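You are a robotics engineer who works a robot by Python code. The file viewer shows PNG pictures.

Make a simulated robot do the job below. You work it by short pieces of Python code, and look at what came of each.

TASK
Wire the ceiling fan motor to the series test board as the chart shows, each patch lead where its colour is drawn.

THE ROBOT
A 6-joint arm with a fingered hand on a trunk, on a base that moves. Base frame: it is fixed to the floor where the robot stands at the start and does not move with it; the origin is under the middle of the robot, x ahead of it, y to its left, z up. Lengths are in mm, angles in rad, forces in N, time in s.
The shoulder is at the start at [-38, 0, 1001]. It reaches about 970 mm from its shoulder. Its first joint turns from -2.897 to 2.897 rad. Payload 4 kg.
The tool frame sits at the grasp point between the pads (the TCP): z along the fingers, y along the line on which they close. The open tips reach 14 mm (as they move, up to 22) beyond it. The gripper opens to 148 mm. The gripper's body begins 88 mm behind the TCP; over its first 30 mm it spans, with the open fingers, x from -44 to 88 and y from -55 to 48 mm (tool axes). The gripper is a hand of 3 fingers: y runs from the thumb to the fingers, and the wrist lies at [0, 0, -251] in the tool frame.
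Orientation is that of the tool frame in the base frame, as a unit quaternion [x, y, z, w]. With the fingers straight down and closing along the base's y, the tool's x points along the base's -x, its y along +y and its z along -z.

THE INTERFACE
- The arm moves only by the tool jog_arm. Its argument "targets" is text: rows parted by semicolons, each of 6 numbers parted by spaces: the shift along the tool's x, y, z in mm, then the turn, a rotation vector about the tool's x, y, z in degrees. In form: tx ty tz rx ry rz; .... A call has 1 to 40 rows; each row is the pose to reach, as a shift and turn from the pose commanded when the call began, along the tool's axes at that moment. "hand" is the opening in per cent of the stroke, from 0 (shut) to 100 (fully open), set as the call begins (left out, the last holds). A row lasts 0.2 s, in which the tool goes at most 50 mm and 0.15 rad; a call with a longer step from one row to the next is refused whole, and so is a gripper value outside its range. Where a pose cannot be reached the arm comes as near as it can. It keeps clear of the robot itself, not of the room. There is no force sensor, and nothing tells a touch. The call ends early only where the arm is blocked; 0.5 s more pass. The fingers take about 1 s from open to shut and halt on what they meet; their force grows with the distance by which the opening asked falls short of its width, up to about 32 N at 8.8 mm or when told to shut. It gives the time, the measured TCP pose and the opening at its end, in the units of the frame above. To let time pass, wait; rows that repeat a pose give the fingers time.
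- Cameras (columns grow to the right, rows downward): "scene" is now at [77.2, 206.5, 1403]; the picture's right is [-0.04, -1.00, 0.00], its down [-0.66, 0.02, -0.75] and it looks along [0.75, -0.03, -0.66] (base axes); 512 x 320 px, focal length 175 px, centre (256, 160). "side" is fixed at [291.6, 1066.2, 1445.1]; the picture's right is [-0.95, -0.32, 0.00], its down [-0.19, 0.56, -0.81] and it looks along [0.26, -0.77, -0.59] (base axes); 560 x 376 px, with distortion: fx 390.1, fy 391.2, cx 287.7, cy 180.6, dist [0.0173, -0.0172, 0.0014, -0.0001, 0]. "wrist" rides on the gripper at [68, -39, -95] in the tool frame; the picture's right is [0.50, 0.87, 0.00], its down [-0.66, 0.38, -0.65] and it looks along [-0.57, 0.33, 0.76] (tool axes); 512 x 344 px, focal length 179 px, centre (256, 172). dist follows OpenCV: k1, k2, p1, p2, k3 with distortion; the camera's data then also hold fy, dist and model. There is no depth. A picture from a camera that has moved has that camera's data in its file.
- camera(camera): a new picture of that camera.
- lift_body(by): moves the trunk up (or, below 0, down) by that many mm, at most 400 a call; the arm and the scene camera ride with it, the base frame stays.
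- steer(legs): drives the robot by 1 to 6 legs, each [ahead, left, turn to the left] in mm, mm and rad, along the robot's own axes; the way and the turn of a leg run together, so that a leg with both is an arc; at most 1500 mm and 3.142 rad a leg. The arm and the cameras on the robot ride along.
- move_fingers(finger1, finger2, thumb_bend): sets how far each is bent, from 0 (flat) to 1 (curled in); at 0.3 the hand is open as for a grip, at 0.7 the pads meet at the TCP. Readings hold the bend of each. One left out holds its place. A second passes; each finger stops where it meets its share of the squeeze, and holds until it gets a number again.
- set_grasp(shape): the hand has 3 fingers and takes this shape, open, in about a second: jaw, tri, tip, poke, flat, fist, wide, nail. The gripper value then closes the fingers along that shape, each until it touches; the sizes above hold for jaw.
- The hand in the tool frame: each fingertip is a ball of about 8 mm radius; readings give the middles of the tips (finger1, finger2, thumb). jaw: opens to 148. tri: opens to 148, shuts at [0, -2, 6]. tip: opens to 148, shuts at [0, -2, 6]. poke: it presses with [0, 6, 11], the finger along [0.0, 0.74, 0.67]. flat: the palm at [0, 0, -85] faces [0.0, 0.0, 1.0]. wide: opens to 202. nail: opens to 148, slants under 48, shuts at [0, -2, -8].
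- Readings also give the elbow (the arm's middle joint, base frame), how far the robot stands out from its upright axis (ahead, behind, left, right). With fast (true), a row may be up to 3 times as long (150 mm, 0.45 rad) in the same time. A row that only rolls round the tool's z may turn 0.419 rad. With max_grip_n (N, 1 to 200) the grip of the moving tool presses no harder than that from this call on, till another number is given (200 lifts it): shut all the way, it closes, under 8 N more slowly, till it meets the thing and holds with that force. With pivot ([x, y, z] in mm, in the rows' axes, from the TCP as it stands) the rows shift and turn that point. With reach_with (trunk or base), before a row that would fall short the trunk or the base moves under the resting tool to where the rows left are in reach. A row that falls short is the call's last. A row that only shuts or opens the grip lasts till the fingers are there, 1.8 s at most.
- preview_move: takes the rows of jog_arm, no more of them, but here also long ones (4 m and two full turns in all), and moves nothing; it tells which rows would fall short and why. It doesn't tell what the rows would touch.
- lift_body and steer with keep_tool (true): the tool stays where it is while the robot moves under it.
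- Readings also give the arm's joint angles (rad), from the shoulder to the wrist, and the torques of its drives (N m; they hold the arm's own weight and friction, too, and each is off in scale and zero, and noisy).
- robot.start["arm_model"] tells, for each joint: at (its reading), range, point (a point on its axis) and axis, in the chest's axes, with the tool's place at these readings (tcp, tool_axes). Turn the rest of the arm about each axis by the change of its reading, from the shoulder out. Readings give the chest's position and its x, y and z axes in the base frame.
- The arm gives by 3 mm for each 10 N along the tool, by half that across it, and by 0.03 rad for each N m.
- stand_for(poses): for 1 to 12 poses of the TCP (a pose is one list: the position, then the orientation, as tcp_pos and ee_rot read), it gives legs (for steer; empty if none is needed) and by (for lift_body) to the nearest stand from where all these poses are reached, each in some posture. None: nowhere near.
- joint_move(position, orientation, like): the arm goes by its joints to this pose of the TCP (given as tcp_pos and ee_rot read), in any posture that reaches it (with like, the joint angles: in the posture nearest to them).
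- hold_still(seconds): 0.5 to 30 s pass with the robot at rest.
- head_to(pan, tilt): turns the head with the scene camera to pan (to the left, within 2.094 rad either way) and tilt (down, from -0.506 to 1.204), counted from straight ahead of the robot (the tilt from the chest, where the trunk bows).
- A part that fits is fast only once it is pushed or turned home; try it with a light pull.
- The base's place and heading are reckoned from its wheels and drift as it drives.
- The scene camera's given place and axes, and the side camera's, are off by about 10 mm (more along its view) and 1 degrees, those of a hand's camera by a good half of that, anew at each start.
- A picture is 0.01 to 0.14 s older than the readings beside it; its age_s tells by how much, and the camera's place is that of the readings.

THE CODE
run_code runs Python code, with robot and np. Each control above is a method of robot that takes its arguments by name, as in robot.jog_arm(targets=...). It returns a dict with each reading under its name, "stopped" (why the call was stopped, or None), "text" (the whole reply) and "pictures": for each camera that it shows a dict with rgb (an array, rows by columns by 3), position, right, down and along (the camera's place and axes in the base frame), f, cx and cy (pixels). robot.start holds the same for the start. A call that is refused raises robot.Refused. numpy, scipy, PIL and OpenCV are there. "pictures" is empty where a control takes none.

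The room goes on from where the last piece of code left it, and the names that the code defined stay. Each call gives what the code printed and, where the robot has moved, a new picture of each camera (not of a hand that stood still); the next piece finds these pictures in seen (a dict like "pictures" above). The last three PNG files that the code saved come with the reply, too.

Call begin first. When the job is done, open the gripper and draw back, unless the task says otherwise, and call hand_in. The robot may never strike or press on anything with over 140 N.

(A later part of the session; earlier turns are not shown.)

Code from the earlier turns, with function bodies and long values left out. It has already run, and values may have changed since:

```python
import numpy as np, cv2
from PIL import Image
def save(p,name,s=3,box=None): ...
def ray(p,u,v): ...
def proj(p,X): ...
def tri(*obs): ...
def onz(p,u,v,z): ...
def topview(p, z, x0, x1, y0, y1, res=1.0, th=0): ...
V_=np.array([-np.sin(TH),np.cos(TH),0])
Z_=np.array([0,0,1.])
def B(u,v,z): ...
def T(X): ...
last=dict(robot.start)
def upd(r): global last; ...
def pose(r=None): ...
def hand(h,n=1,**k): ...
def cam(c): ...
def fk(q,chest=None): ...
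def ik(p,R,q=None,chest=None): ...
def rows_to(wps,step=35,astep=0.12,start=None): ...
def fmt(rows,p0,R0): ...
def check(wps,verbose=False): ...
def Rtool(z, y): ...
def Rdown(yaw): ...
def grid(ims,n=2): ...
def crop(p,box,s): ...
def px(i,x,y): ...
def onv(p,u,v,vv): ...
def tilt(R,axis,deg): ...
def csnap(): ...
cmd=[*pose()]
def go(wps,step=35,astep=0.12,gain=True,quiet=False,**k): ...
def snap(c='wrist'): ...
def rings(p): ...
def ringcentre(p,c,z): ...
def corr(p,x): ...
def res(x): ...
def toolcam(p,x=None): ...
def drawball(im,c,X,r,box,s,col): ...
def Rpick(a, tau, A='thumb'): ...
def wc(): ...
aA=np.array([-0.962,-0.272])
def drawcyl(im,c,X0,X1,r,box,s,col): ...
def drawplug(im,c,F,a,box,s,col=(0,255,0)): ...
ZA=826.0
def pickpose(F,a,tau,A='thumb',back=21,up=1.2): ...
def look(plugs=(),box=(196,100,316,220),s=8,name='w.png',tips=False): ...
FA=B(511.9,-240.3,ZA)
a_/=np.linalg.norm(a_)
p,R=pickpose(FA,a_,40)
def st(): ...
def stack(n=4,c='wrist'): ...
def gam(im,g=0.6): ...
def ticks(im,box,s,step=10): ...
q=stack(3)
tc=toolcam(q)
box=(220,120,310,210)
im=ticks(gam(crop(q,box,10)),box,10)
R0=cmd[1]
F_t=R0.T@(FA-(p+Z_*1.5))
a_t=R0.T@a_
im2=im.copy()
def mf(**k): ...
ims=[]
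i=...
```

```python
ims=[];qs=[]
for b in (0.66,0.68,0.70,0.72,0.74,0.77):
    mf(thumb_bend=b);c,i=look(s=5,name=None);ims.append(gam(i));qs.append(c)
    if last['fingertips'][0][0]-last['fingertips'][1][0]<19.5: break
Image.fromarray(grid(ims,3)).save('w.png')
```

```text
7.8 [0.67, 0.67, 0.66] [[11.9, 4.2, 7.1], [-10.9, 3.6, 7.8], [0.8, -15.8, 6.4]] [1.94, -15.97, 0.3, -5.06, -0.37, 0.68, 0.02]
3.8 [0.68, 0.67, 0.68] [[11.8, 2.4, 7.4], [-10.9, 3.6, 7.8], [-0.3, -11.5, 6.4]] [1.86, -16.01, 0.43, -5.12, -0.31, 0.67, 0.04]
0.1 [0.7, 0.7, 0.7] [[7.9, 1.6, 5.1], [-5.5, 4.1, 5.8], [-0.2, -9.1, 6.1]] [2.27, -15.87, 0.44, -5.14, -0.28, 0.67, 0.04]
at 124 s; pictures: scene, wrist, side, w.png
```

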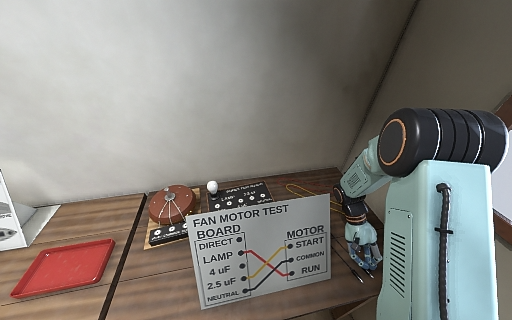

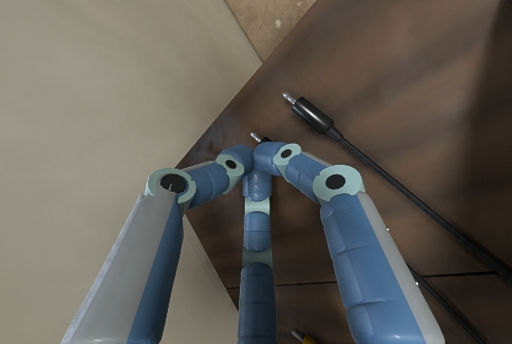

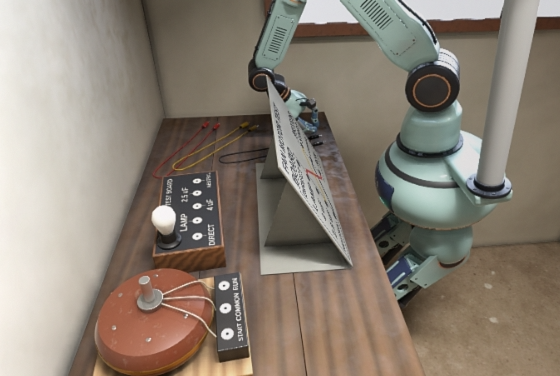

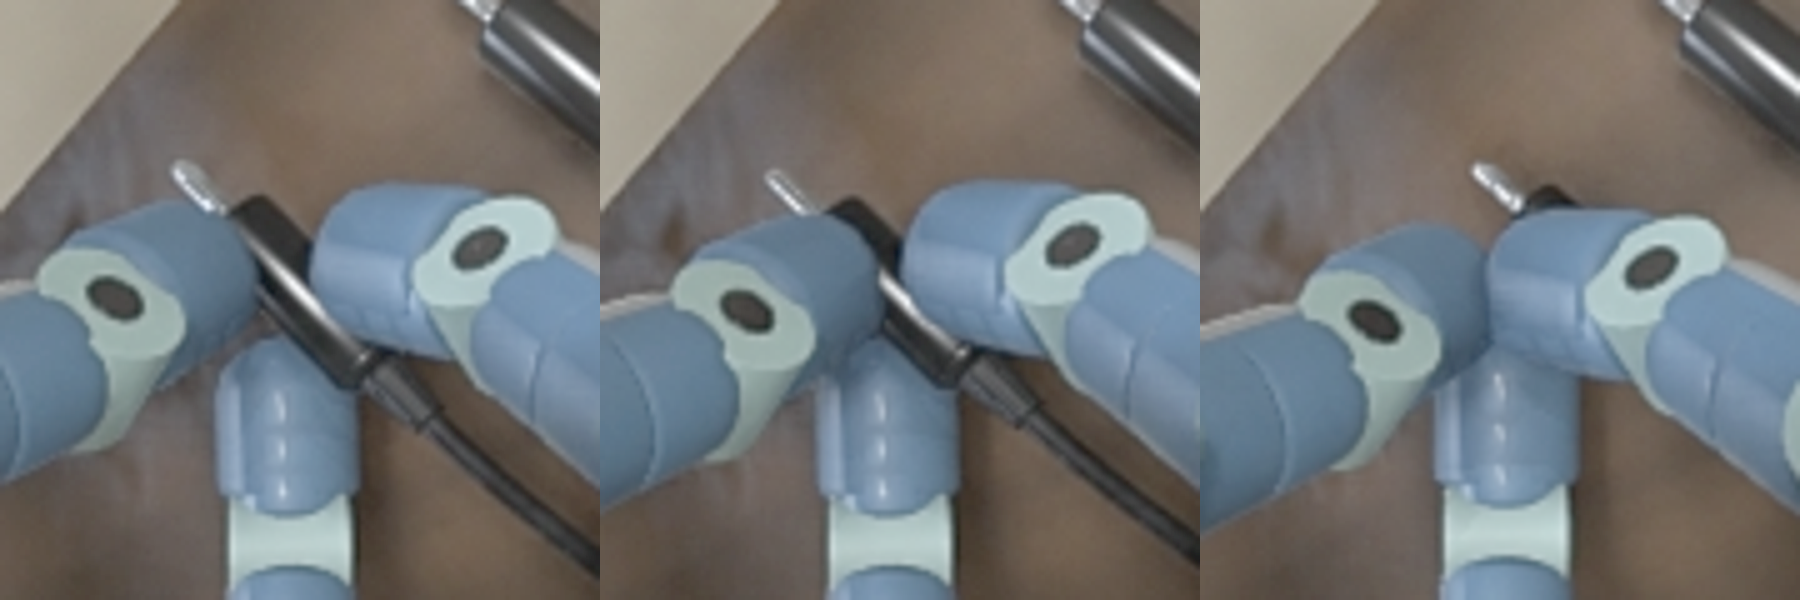

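```python
go((p+Z_*60,R),step=10,hand=100)
c0=wc()
ims=[np.asarray(c0['rgb'])]
for b in (0.8,0.9,1.0):
    mf(thumb_bend=b);ims.append(np.asarray(wc()['rgb']))
mf(finger1=0.63,finger2=0.63);ims.append(np.asarray(wc()['rgb']))
mf(finger1=0.69,finger2=0.69);ims.append(np.asarray(wc()['rgb']))
Image.fromarray(grid(ims,3)).save('w.png')
box=(206,70,326,190);Image.fromarray(ticks(gam(crop(c0,box,8)),box,8)).save('w2.png')
```

```text
cmd [ 529.41 -235.35  897.39] read-cmd [-1.13  0.56  0.31] [ 0.12 -0.34 -0.18] q [0.43, 0.48, 0.0, 2.03, -0.43, 1.07, -0.41] w 140.8
93.7 [0.3, 0.3, 0.34] [[71.1, 40.4, 6.0], [-70.8, 40.8, 5.5], [-0.1, -41.2, 13.6]] [2.1, -15.73, 0.26, -5.69, -0.4, 0.62, 0.04]
66.8 [0.3, 0.3, 0.76] [[71.1, 40.4, 6.0], [-70.8, 40.8, 5.5], [0.4, 1.3, -4.9]] [1.95, -15.73, 0.03, -5.68, -0.34, 0.65, 0.03]
66.5 [0.3, 0.3, 1.0] [[71.1, 40.4, 6.0], [-70.8, 40.8, 5.5], [-0.2, 26.9, -29.7]] [1.93, -15.47, -0.01, -5.46, -0.32, 0.62, 0.02]
52.6 [0.45, 0.46, 1.0] [[45.8, 25.9, 12.1], [-44.4, 26.0, 12.4], [-0.7, 26.7, -39.0]] [1.9, -15.62, 0.06, -5.67, -0.39, 0.67, 0.04]
40.9 [0.6, 0.62, 1.0] [[21.8, 11.2, 8.5], [-19.1, 10.9, 9.2], [-0.3, 28.3, -40.5]] [1.84, -15.62, 0.22, -5.82, -0.4, 0.67, 0.05]
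at 131 s; pictures: scene, wrist, side, w.png, w2.png
```

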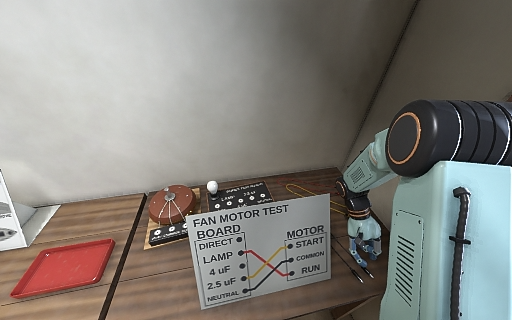

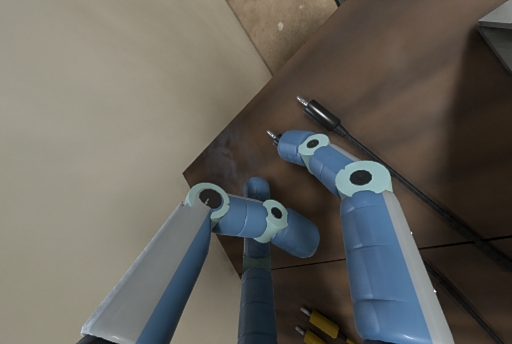

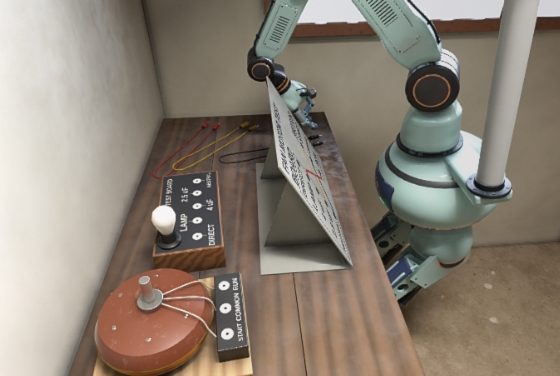

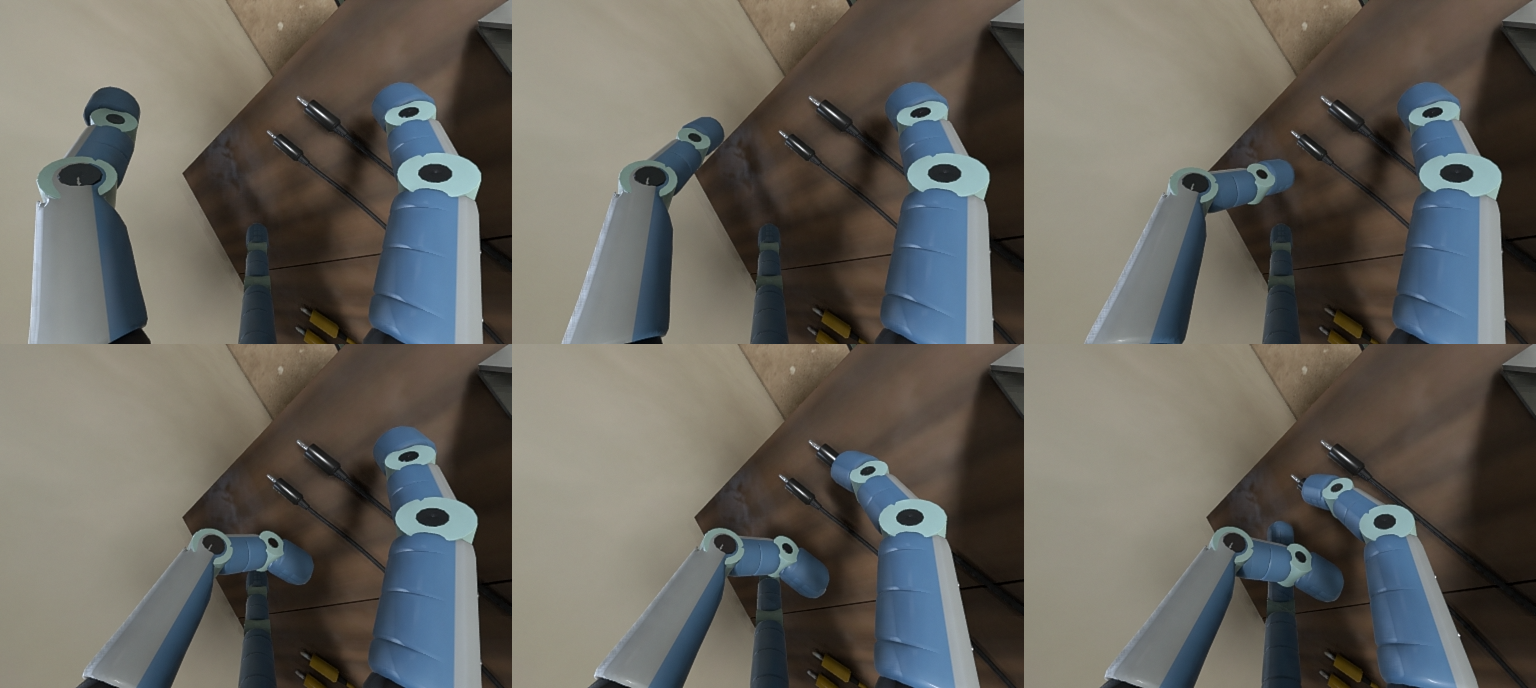

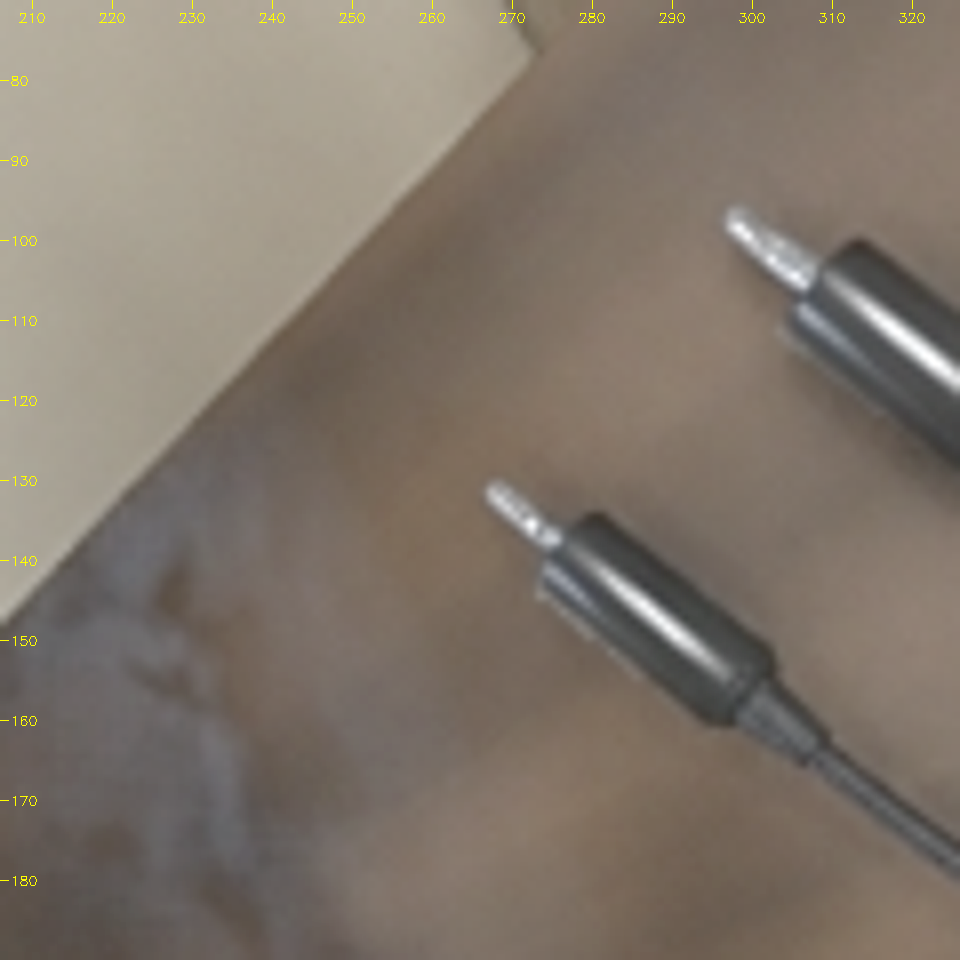

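```python
def plug_on_table(c,tip,rel,z=ZA):
    A=onz(c,*tip,z);Bq=onz(c,*rel,z);L=np.linalg.norm(A-Bq);a=(A-Bq)/L
    F=(A+Bq)/2+a*(27-14.0)
    print('len %.1f'%L,'F',T(F),'a',T(a));return F,a
FA,a_=plug_on_table(c0,(267.3,130.6),(307.8,163.8))
mf(finger1=0.625,finger2=0.625)
p,R=pickpose(FA,a_,45,back=22,up=1.7)
go((p+Z_*25,R),step=10);c1,i1=look([(FA,a_)],s=6,name=None)
go((p+Z_*6,R),step=6);c2,i2=look([(FA,a_)],s=6,name=None,tips=True);st()
Image.fromarray(gam(grid([i1,i2]))).save('w.png')
```

```text
len 53.4 F [ 506.22 -244.64  826.  ] a [-0.94 -0.34  0.  ]
36.6 [0.62, 0.62, 1.0] [[20.0, 10.2, 6.3], [-19.9, 10.8, 6.1], [-0.1, 27.1, -37.8]] [1.89, -15.43, 0.28, -5.7, -0.36, 0.67, 0.08]
cmd [ 525.1  -237.77  863.09] read-cmd [-0.2   1.54 -0.79] [0.13 0.13 0.16] q [0.39, 0.6, 0.0, 2.02, -0.52, 1.06, -0.34] w 36.3
cmd [ 525.1  -237.77  844.09] read-cmd [ 0.95 -0.29 -0.89] [0.2  0.05 0.14] q [0.39, 0.65, 0.0, 2.01, -0.53, 1.03, -0.32] w 36.2
36.2 [0.62, 0.62, 1.0] [[20.0, 10.2, 6.3], [-19.9, 10.8, 6.1], [-0.1, 27.1, -37.8]] [1.93, -16.84, 0.26, -4.09, -0.3, 0.65, 0.08]
at 135 s; pictures: scene, wrist, side, w.png
```

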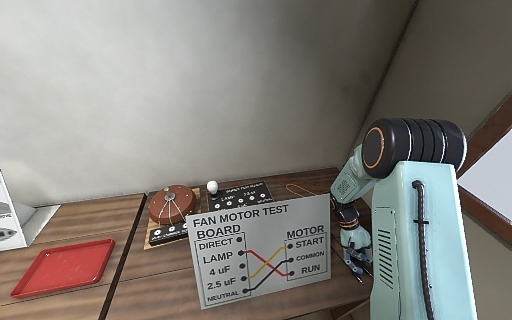

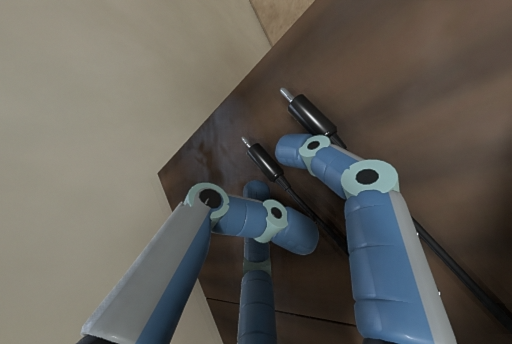

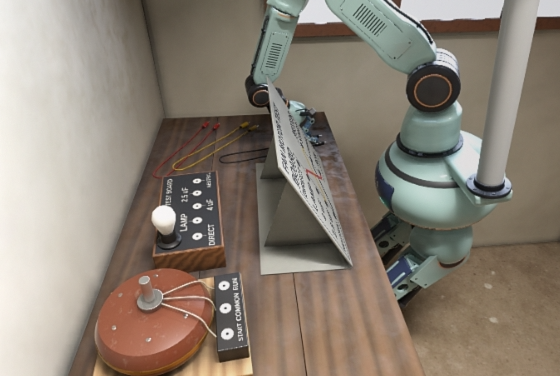

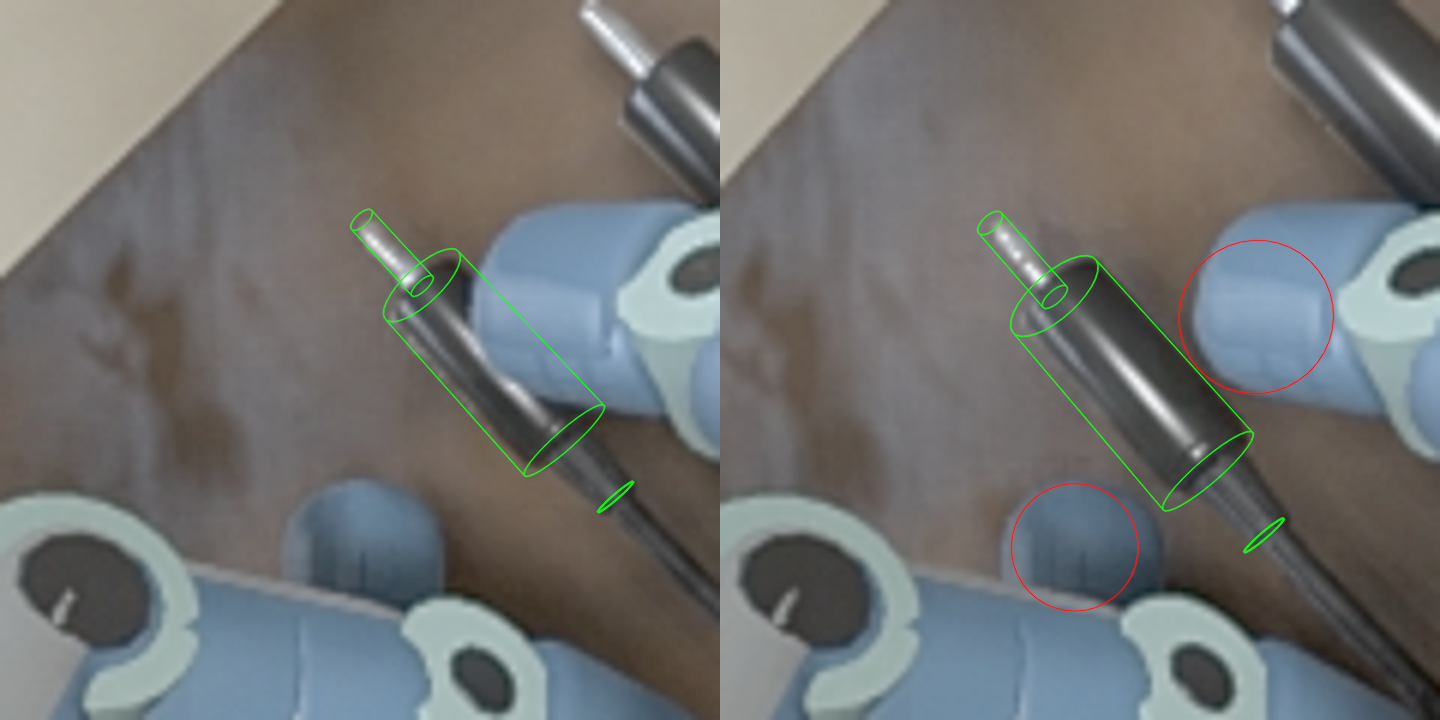

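```python
ims=[]
mf(finger1=0.645,finger2=0.645)
go((p,R),step=3,gain=False,quiet=True);st()
for b in (0.665,0.69,0.715):
    mf(finger1=b,finger2=b);c,i=look([(FA,a_)],s=5,name=None);ims.append(gam(i))
for dz in (6,14,30):
    go((p+Z_*dz,R),step=4,gain=False,quiet=True);st();c,i=look(s=5,name=None);ims.append(gam(i))
Image.fromarray(grid(ims,3)).save('w.png')
```

```text
35.7 [0.64, 0.64, 1.0] [[16.6, 10.3, 6.6], [-16.6, 10.0, 6.2], [-0.1, 27.1, -37.8]] [1.88, -16.76, 0.11, -4.52, -0.3, 0.72, 0.05]
35.8 [0.64, 0.64, 1.0] [[16.1, 9.1, 6.2], [-16.7, 9.6, 6.2], [-0.1, 27.1, -37.8]] [2.15, -16.39, 0.23, -3.72, -0.13, 0.48, 0.03]
35.6 [0.66, 0.66, 1.0] [[13.3, 8.4, 5.3], [-13.9, 7.6, 5.2], [0.2, 28.9, -38.5]] [1.83, -16.78, 0.34, -5.03, -0.27, 0.38, 0.03]
37.7 [0.66, 0.66, 1.0] [[12.0, 6.7, 7.6], [-12.5, 5.7, 8.4], [0.3, 28.5, -38.6]] [2.3, -16.03, 0.21, -4.12, -0.27, 0.35, 0.04]
37.2 [0.66, 0.66, 1.0] [[13.8, 6.7, 7.1], [-13.9, 6.7, 6.4], [0.4, 29.1, -38.8]] [1.8, -16.89, 0.27, -4.86, -0.18, 0.54, 0.05]
36.3 [0.65, 0.65, 1.0] [[14.9, 6.9, 6.1], [-14.8, 8.5, 5.4], [-0.3, 27.3, -38.5]] [1.88, -16.24, 0.37, -4.58, -0.33, 0.78, 0.05]
36.8 [0.65, 0.65, 1.0] [[14.9, 6.9, 6.1], [-14.8, 8.5, 5.4], [-0.3, 27.3, -38.5]] [2.06, -16.19, -0.05, -4.77, -0.32, 0.76, 0.03]
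35.6 [0.65, 0.65, 1.0] [[14.9, 6.9, 6.1], [-14.8, 8.5, 5.4], [0.0, 29.3, -38.0]] [2.1, -16.37, 0.33, -4.51, -0.19, 0.76, 0.02]
at 144 s; pictures: scene, wrist, side, w.png
```

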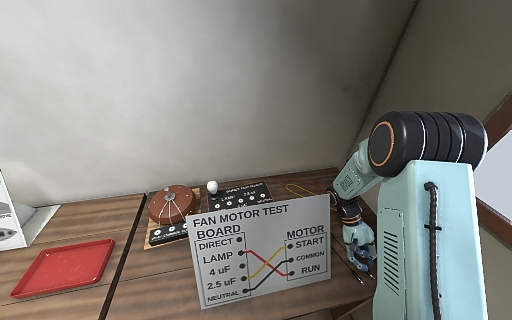

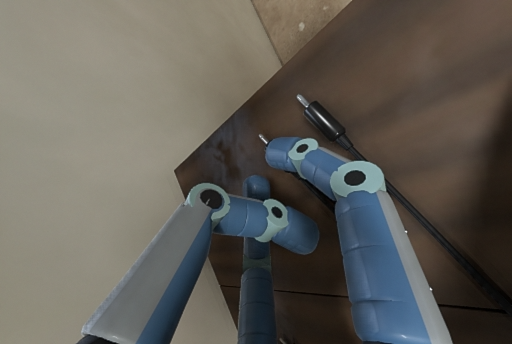

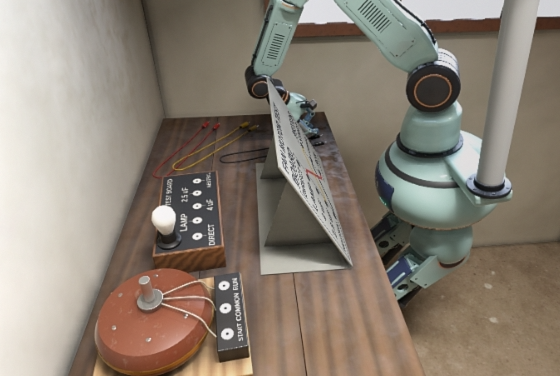

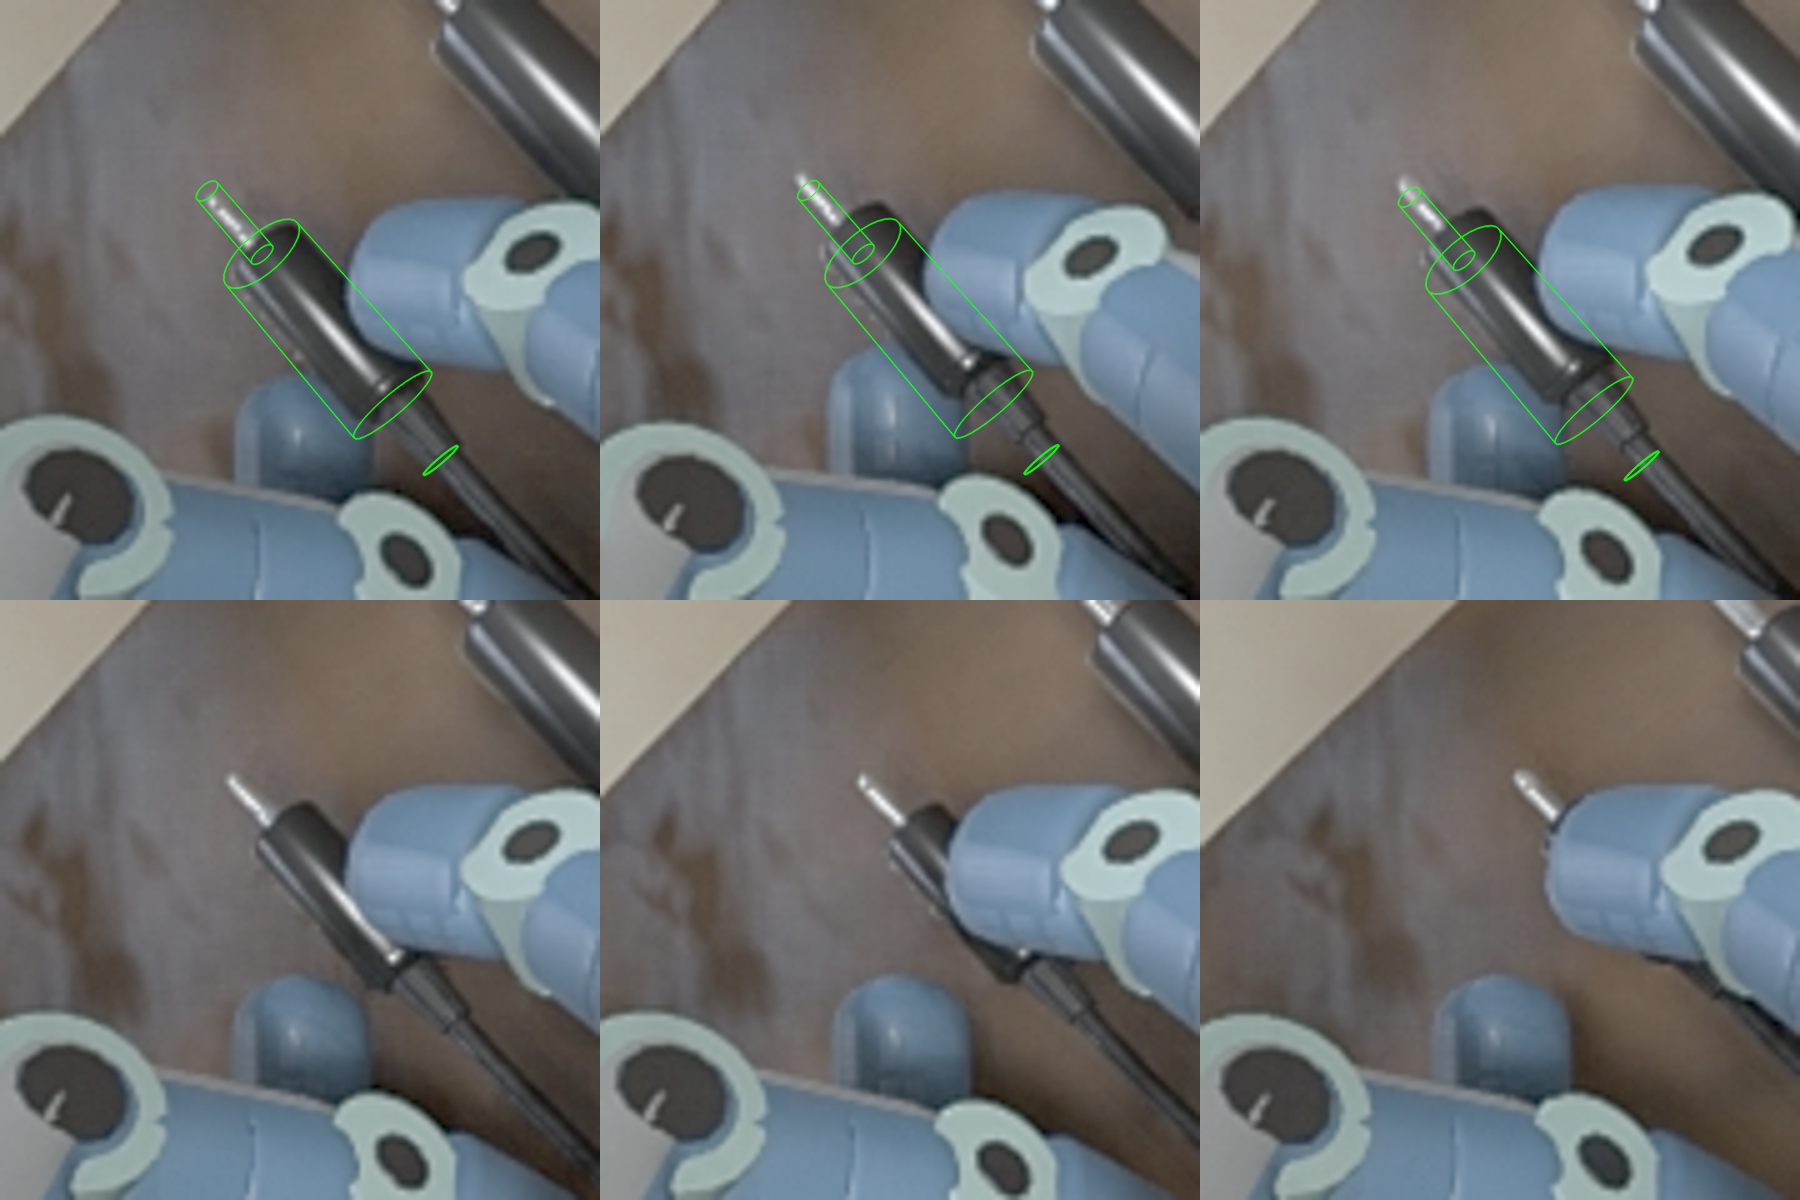

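```python
mf(finger1=0.63,finger2=0.63)
go((p+Z_*12,R),step=5,gain=False,quiet=True)
c0=wc();box=(216,110,316,210);Image.fromarray(ticks(gam(crop(c0,box,9)),box,9)).save('w2.png')
print(last['text'])
```

```text
35.6 [0.63, 0.63, 1.0] [[17.9, 10.2, 6.1], [-17.9, 10.4, 5.4], [0.0, 29.3, -38.0]] [1.96, -16.11, 0.2, -4.82, -0.34, 0.7, 0.04]
clock: 146.2
tcp_pos: [576.2, -1.4, 850.7]
ee_rot: [0.358, 0.852, -0.352, -0.149]
grip_width: 36.0
shape: fingers
bend: [0.63, 0.63, 1.0]
fingertips: [[17.9, 10.2, 6.1], [-17.9, 10.4, 5.4], [0.0, 29.3, -38.0]]
joint angles: [0.386, 0.628, 0.0, 2.012, -0.531, 1.042, -0.328]
joint torques: [2.18, -16.84, 0.34, -4.05, -0.33, 0.65, 0.02]
elbow: [548.1, 134.0, 1339.2]
joints allow a turn about the tool's z of: [3.316, -2.618]
trunk travel left (down, up): [-249.0, 68.0]
robot x, y, heading: [288.2, 123.2, 0.413]
stands out: [440.0, 293.0, 350.0, 273.0]
chest position: [231.8, 102.1, 1102.6]
chest axes: [[0.9054, 0.3955, -0.1546], [-0.4003, 0.9164, 0.0], [0.1417, 0.0619, 0.988]]
head pan, tilt: [-0.199, 0.702]
at 146 s; pictures: scene, wrist, side, w2.png
```

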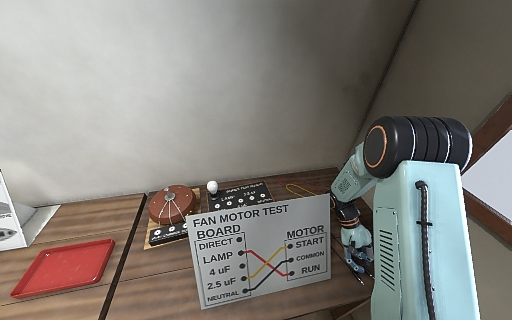

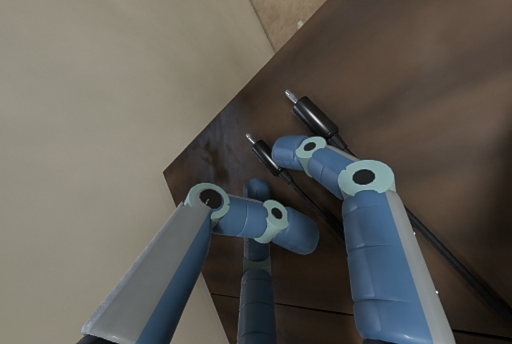

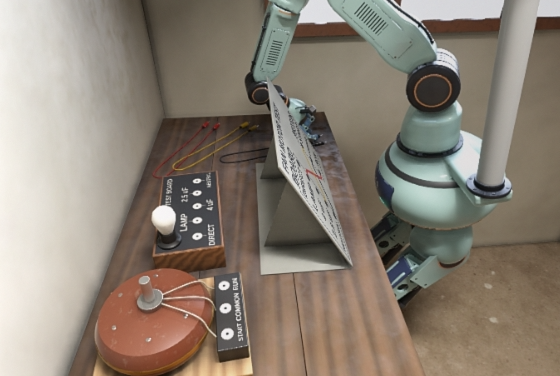

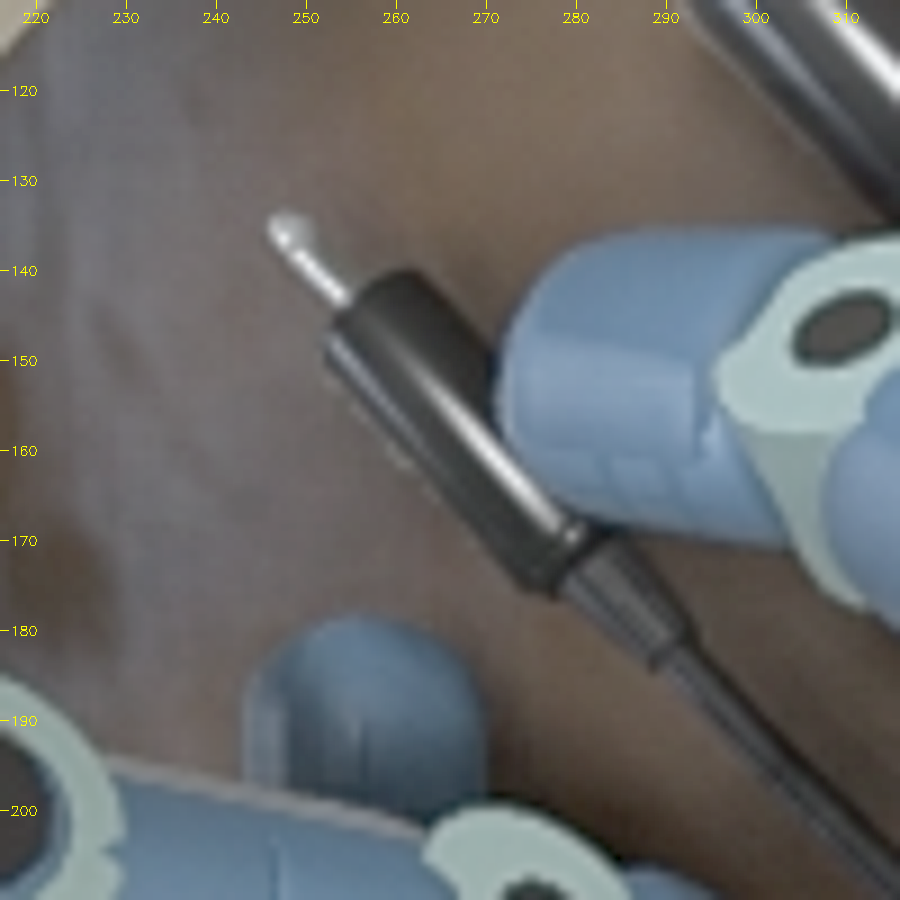

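```python
FA,a_=plug_on_table(c0,(247.0,133.8),(291.0,182.2))
p,R=pickpose(FA,a_,45,back=21,up=1.7)
go((p+Z_*8,R),step=4,gain=False,quiet=True,max_grip_n=200);st()
mf(finger1=0.645,finger2=0.645)
go((p+Z_*0.5,R),step=3,gain=False,quiet=True);st()
ims=[]
for b in (0.67,0.695):
    mf(finger1=b,finger2=b);c,i=look([(FA,a_)],s=5,name=None);ims.append(gam(i))
upd(robot.hold_still(seconds=1.5));st();c,i=look([(FA,a_)],s=5,name=None);ims.append(gam(i))
for dz in (6,14,25):
    go((p+Z_*dz,R),step=4,gain=False,quiet=True);st();c,i=look(s=5,name=None);ims.append(gam(i))
Image.fromarray(grid(ims,3)).save('w.png')
```

```text
len 54.0 F [ 503.71 -245.47  826.  ] a [-0.94 -0.35  0.  ]
35.9 [0.63, 0.63, 1.0] [[17.9, 10.2, 6.1], [-17.9, 10.4, 5.4], [0.0, 29.3, -38.0]] [1.7, -16.21, 0.25, -4.88, -0.29, 0.72, 0.03]
35.5 [0.64, 0.64, 1.0] [[16.9, 9.7, 5.6], [-16.0, 9.1, 5.4], [0.0, 29.3, -38.0]] [2.1, -16.44, 0.25, -4.4, -0.28, 0.73, 0.04]
36.0 [0.64, 0.64, 1.0] [[15.8, 9.2, 6.9], [-16.0, 9.1, 5.4], [0.0, 29.3, -38.0]] [1.79, -16.22, 0.04, -4.32, -0.34, 0.49, 0.06]
35.5 [0.64, 0.7, 1.0] [[15.7, 9.4, 4.9], [-6.6, 6.3, 4.4], [0.0, 29.3, -38.0]] [1.85, -16.65, 0.08, -4.29, -0.24, 0.71, 0.0]
39.8 [0.67, 0.67, 1.0] [[10.8, 2.5, 9.1], [-11.5, 5.1, 7.0], [0.0, 29.3, -38.0]] [1.9, -16.11, 0.39, -4.31, -0.44, 0.56, 0.07]
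44.0 [0.65, 0.7, 1.0] [[13.8, -0.1, 11.8], [-5.5, 4.5, 5.9], [0.3, 27.2, -39.2]] [1.77, -15.66, 0.22, -3.83, 0.03, 0.62, 0.06]
44.2 [0.64, 0.7, 1.0] [[14.4, 1.2, 11.7], [-4.5, 6.2, 5.8], [0.3, 27.2, -39.2]] [1.85, -16.28, 0.27, -4.69, -0.32, 0.82, 0.05]
41.3 [0.69, 0.71, 1.0] [[6.9, -1.1, 8.1], [-4.7, 5.5, 4.1], [0.3, 27.2, -39.2]] [1.96, -16.8, 0.15, -4.6, -0.2, 0.81, -0.02]
41.2 [0.7, 0.68, 1.0] [[3.7, 0.5, 7.4], [-8.5, 5.3, 5.8], [0.3, 28.2, -40.3]] [1.59, -15.98, 0.15, -5.03, -0.32, 0.75, 0.02]
at 156 s; pictures: scene, wrist, side, w.png
```

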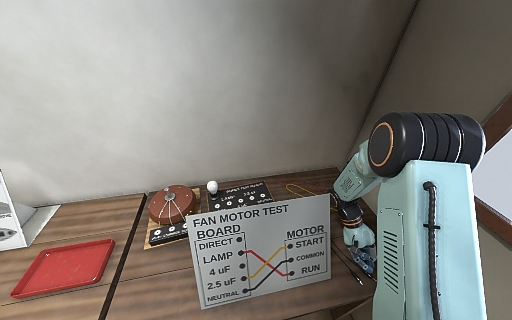

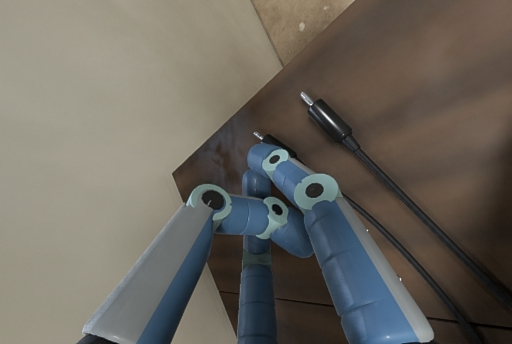

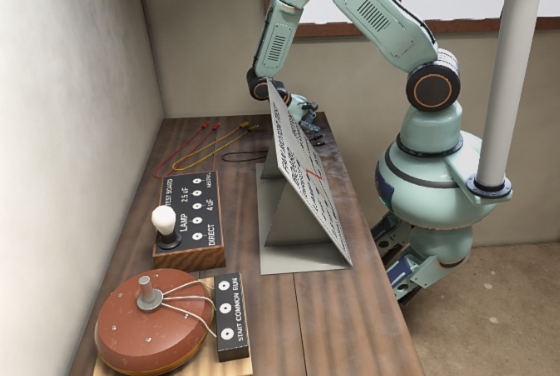

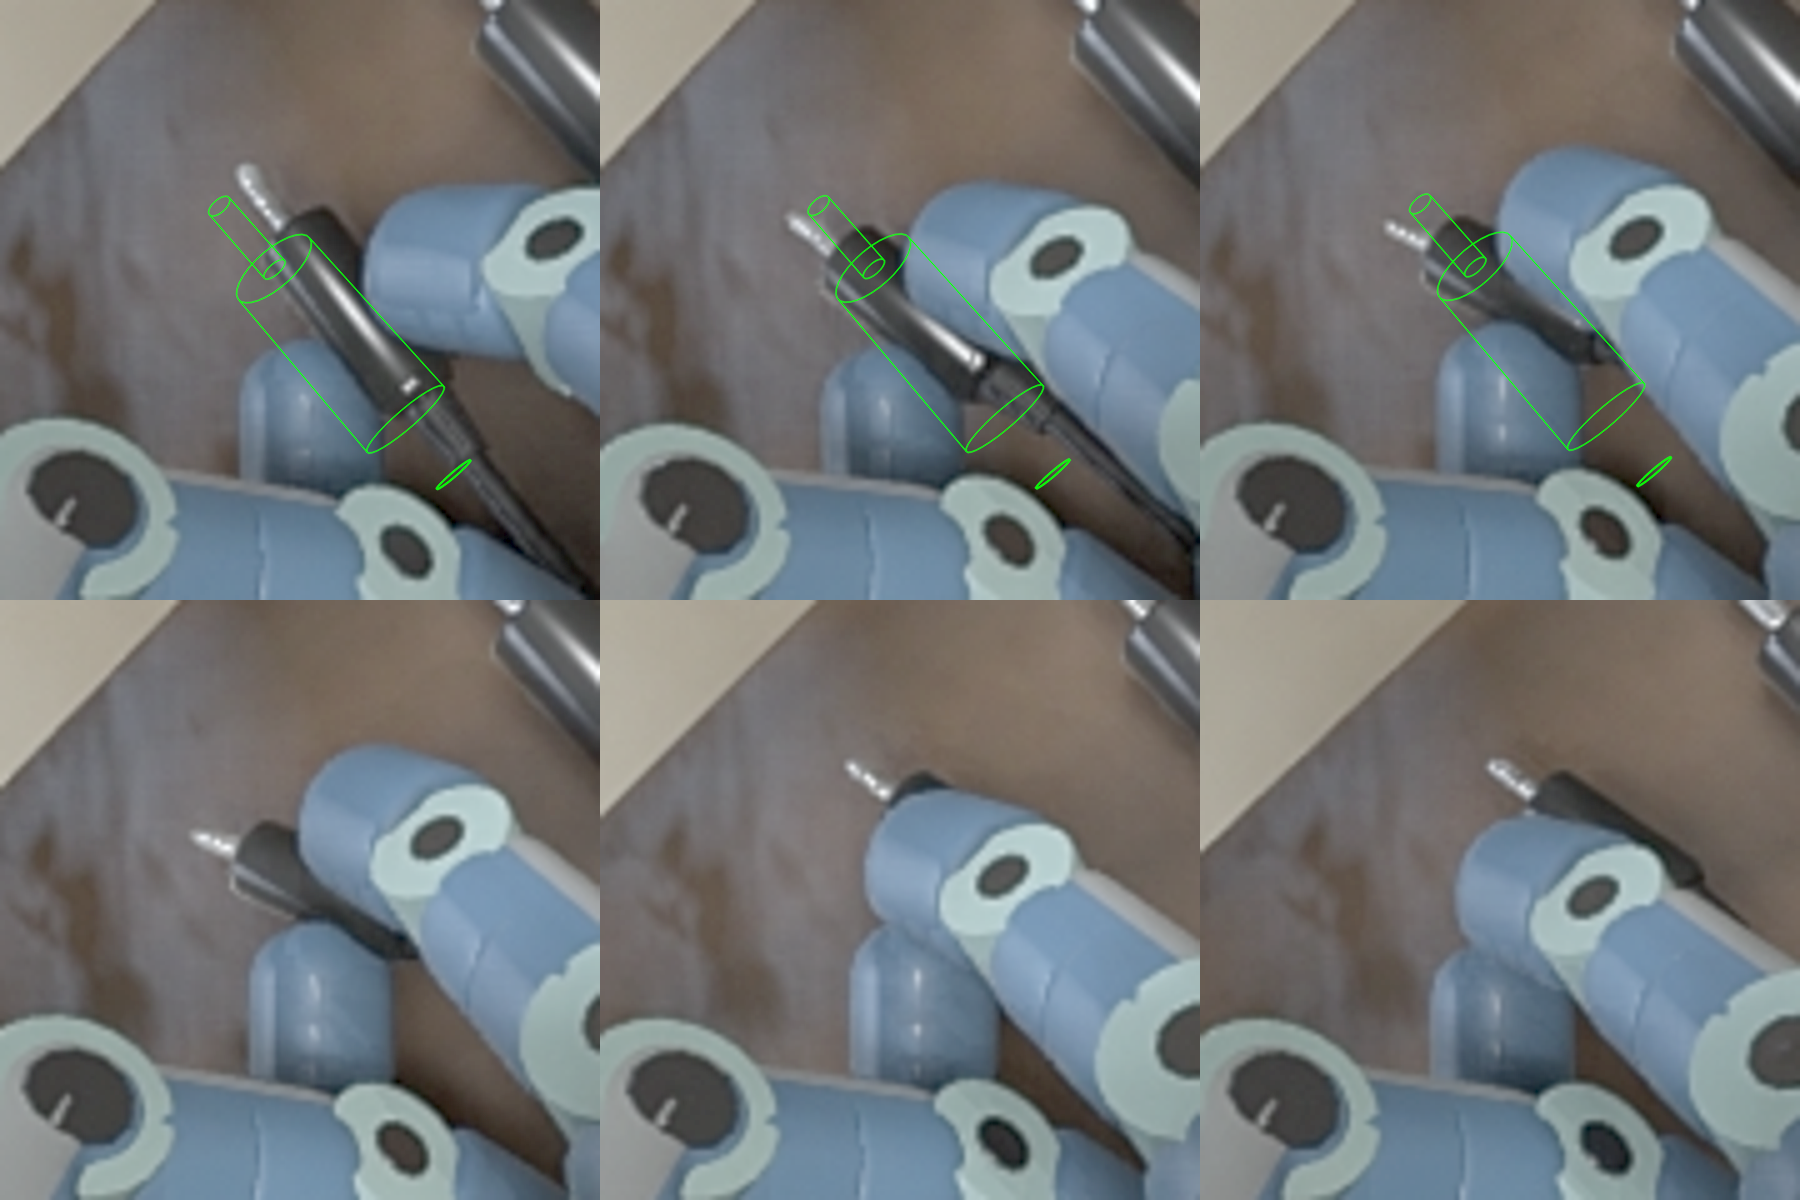

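```python
go((p+Z_*75,R),step=10,max_grip_n=12)
upd(robot.set_grasp(shape='jaw'));c0=wc()
hand(16,3);st()
box=(236,90,346,200);Image.fromarray(ticks(gam(crop(c0,box,9)),box,9)).save('w2.png')
```

```text
cmd [ 521.61 -238.84  913.09] read-cmd [ 0.94 -0.39  1.11] [ 0.12 -0.02 -0.12] q [0.4, 0.48, 0.0, 2.04, -0.51, 1.14, -0.4] w 41.6
23.5 [0.64, 0.64, 0.64] [[17.3, 10.6, 5.1], [-16.3, 10.1, 6.1], [-0.2, -19.3, 5.7]] [1.96, -15.41, 0.28, -5.52, -0.41, 0.75, 0.02]
at 162 s; pictures: scene, wrist, side, w2.png
```

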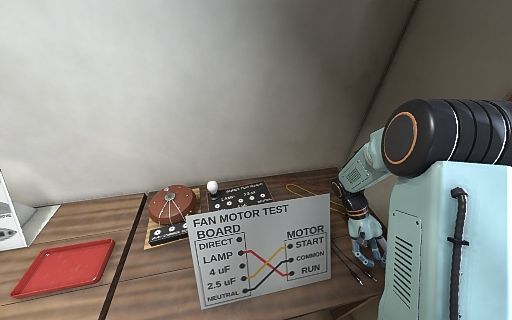

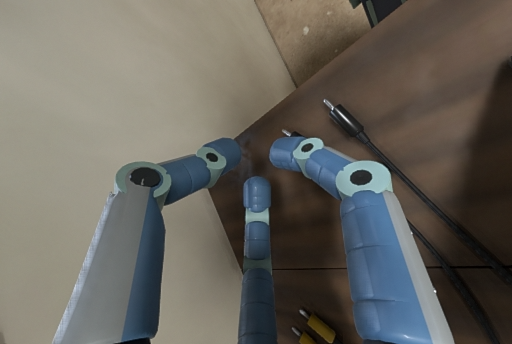

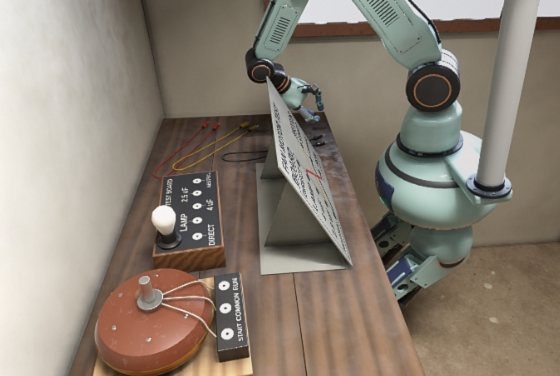

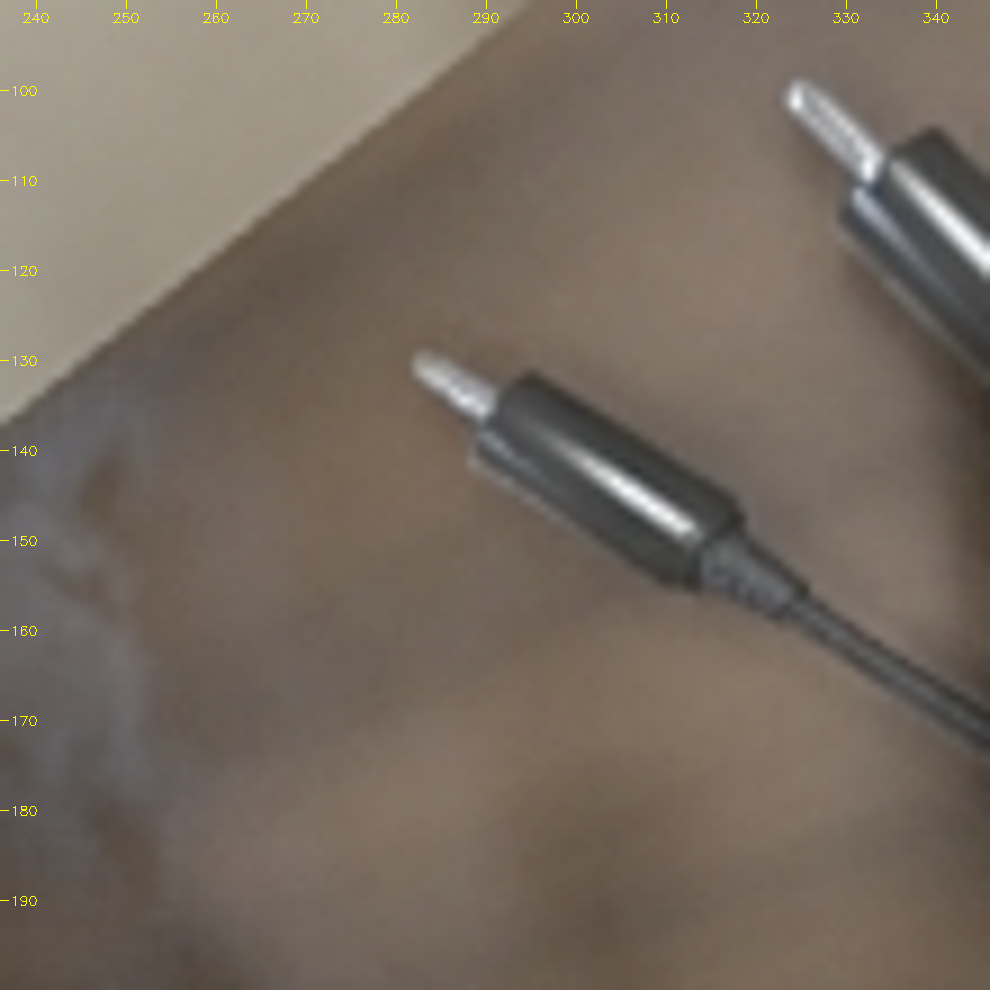

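```python
FA,a_=plug_on_table(c0,(282.2,129.8),(324.2,157.3))
p,R=pickpose(FA,a_,45,back=21,up=1.7)
check((p,R))
go((p+Z_*25,R),step=10);c1,i1=look([(FA,a_)],s=6,name=None)
go((p+Z_*7,R),step=6);c2,i2=look([(FA,a_)],s=6,name=None,tips=True);st()
Image.fromarray(gam(grid([i1,i2]))).save('w.png')
```

```text
len 53.8 F [ 495.09 -244.33  826.  ] a [-0.86 -0.52  0.  ]
worst 0.0 [0.34, 0.62, 0.0, 2.14, -0.7, 0.92, -0.27] elbow [ 556.91  -87.16 1341.6 ] wrist [ 663.34 -143.13 1015.36]
cmd [ 511.46 -234.49  863.09] read-cmd [-1.75  0.82  1.01] [0.02 0.13 0.12] q [0.34, 0.55, 0.0, 2.15, -0.68, 0.96, -0.32] w 23.6
cmd [ 511.46 -234.49  845.09] read-cmd [-0.43  1.32  0.51] [0.17 0.14 0.06] q [0.34, 0.6, 0.0, 2.14, -0.69, 0.93, -0.29] w 23.4
23.4 [0.65, 0.64, 0.64] [[15.7, 7.0, 4.9], [-16.3, 10.1, 6.1], [-0.2, -19.3, 5.7]] [2.06, -14.49, 0.34, -3.5, 0.17, 0.28, 0.09]
at 165 s; pictures: scene, wrist, side, w.png
```

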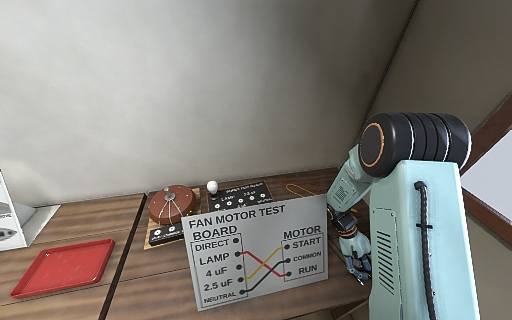

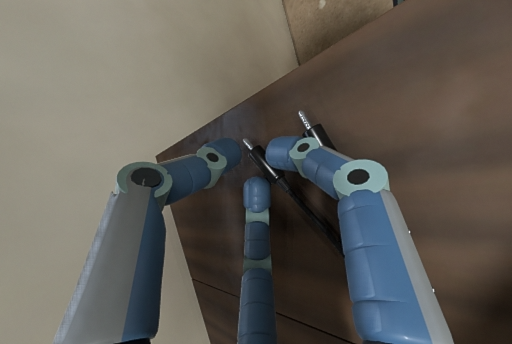

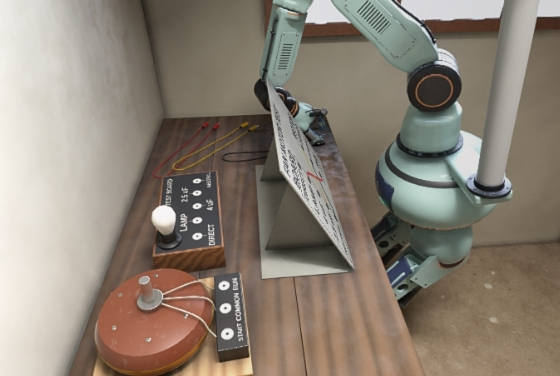

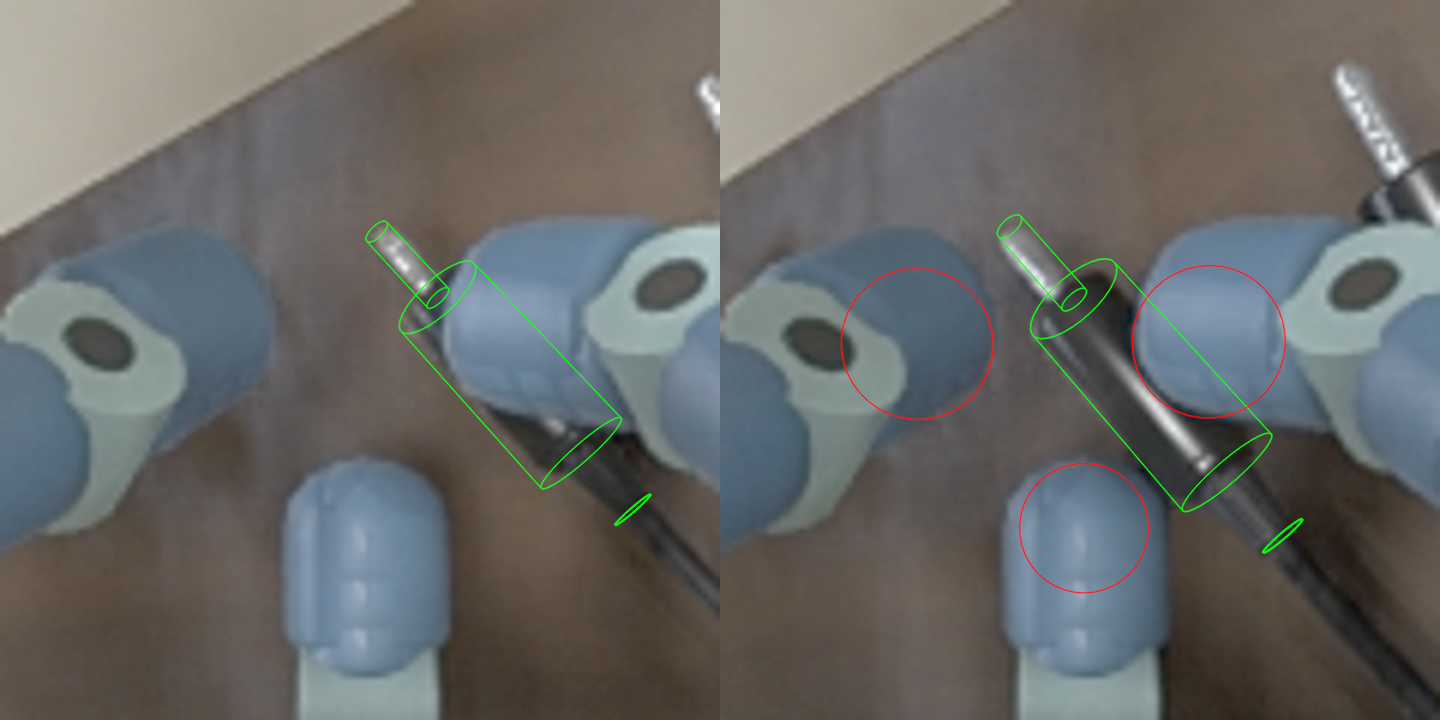

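```python
go([(p+Z_*20-V_*5,R),(p+Z_*60-V_*25,Rpick(aA,30))],step=10)
s=snap('side');s0=robot.start['pictures']['side']
box=(230,60,380,290)
Image.fromarray(grid([ticks(crop(s0,box,5),box,5),ticks(crop(s,box,5),box,5)])).save('s.png')
```

```text
cmd [ 511.46 -259.49  898.09] read-cmd [-0.72 -0.19  1.31] [-0.01  0.08 -0.1 ] q [0.57, 0.39, 0.0, 2.13, -0.4, 0.89, -0.55] w 23.7
at 166 s; pictures: scene, wrist, side, s.png
```

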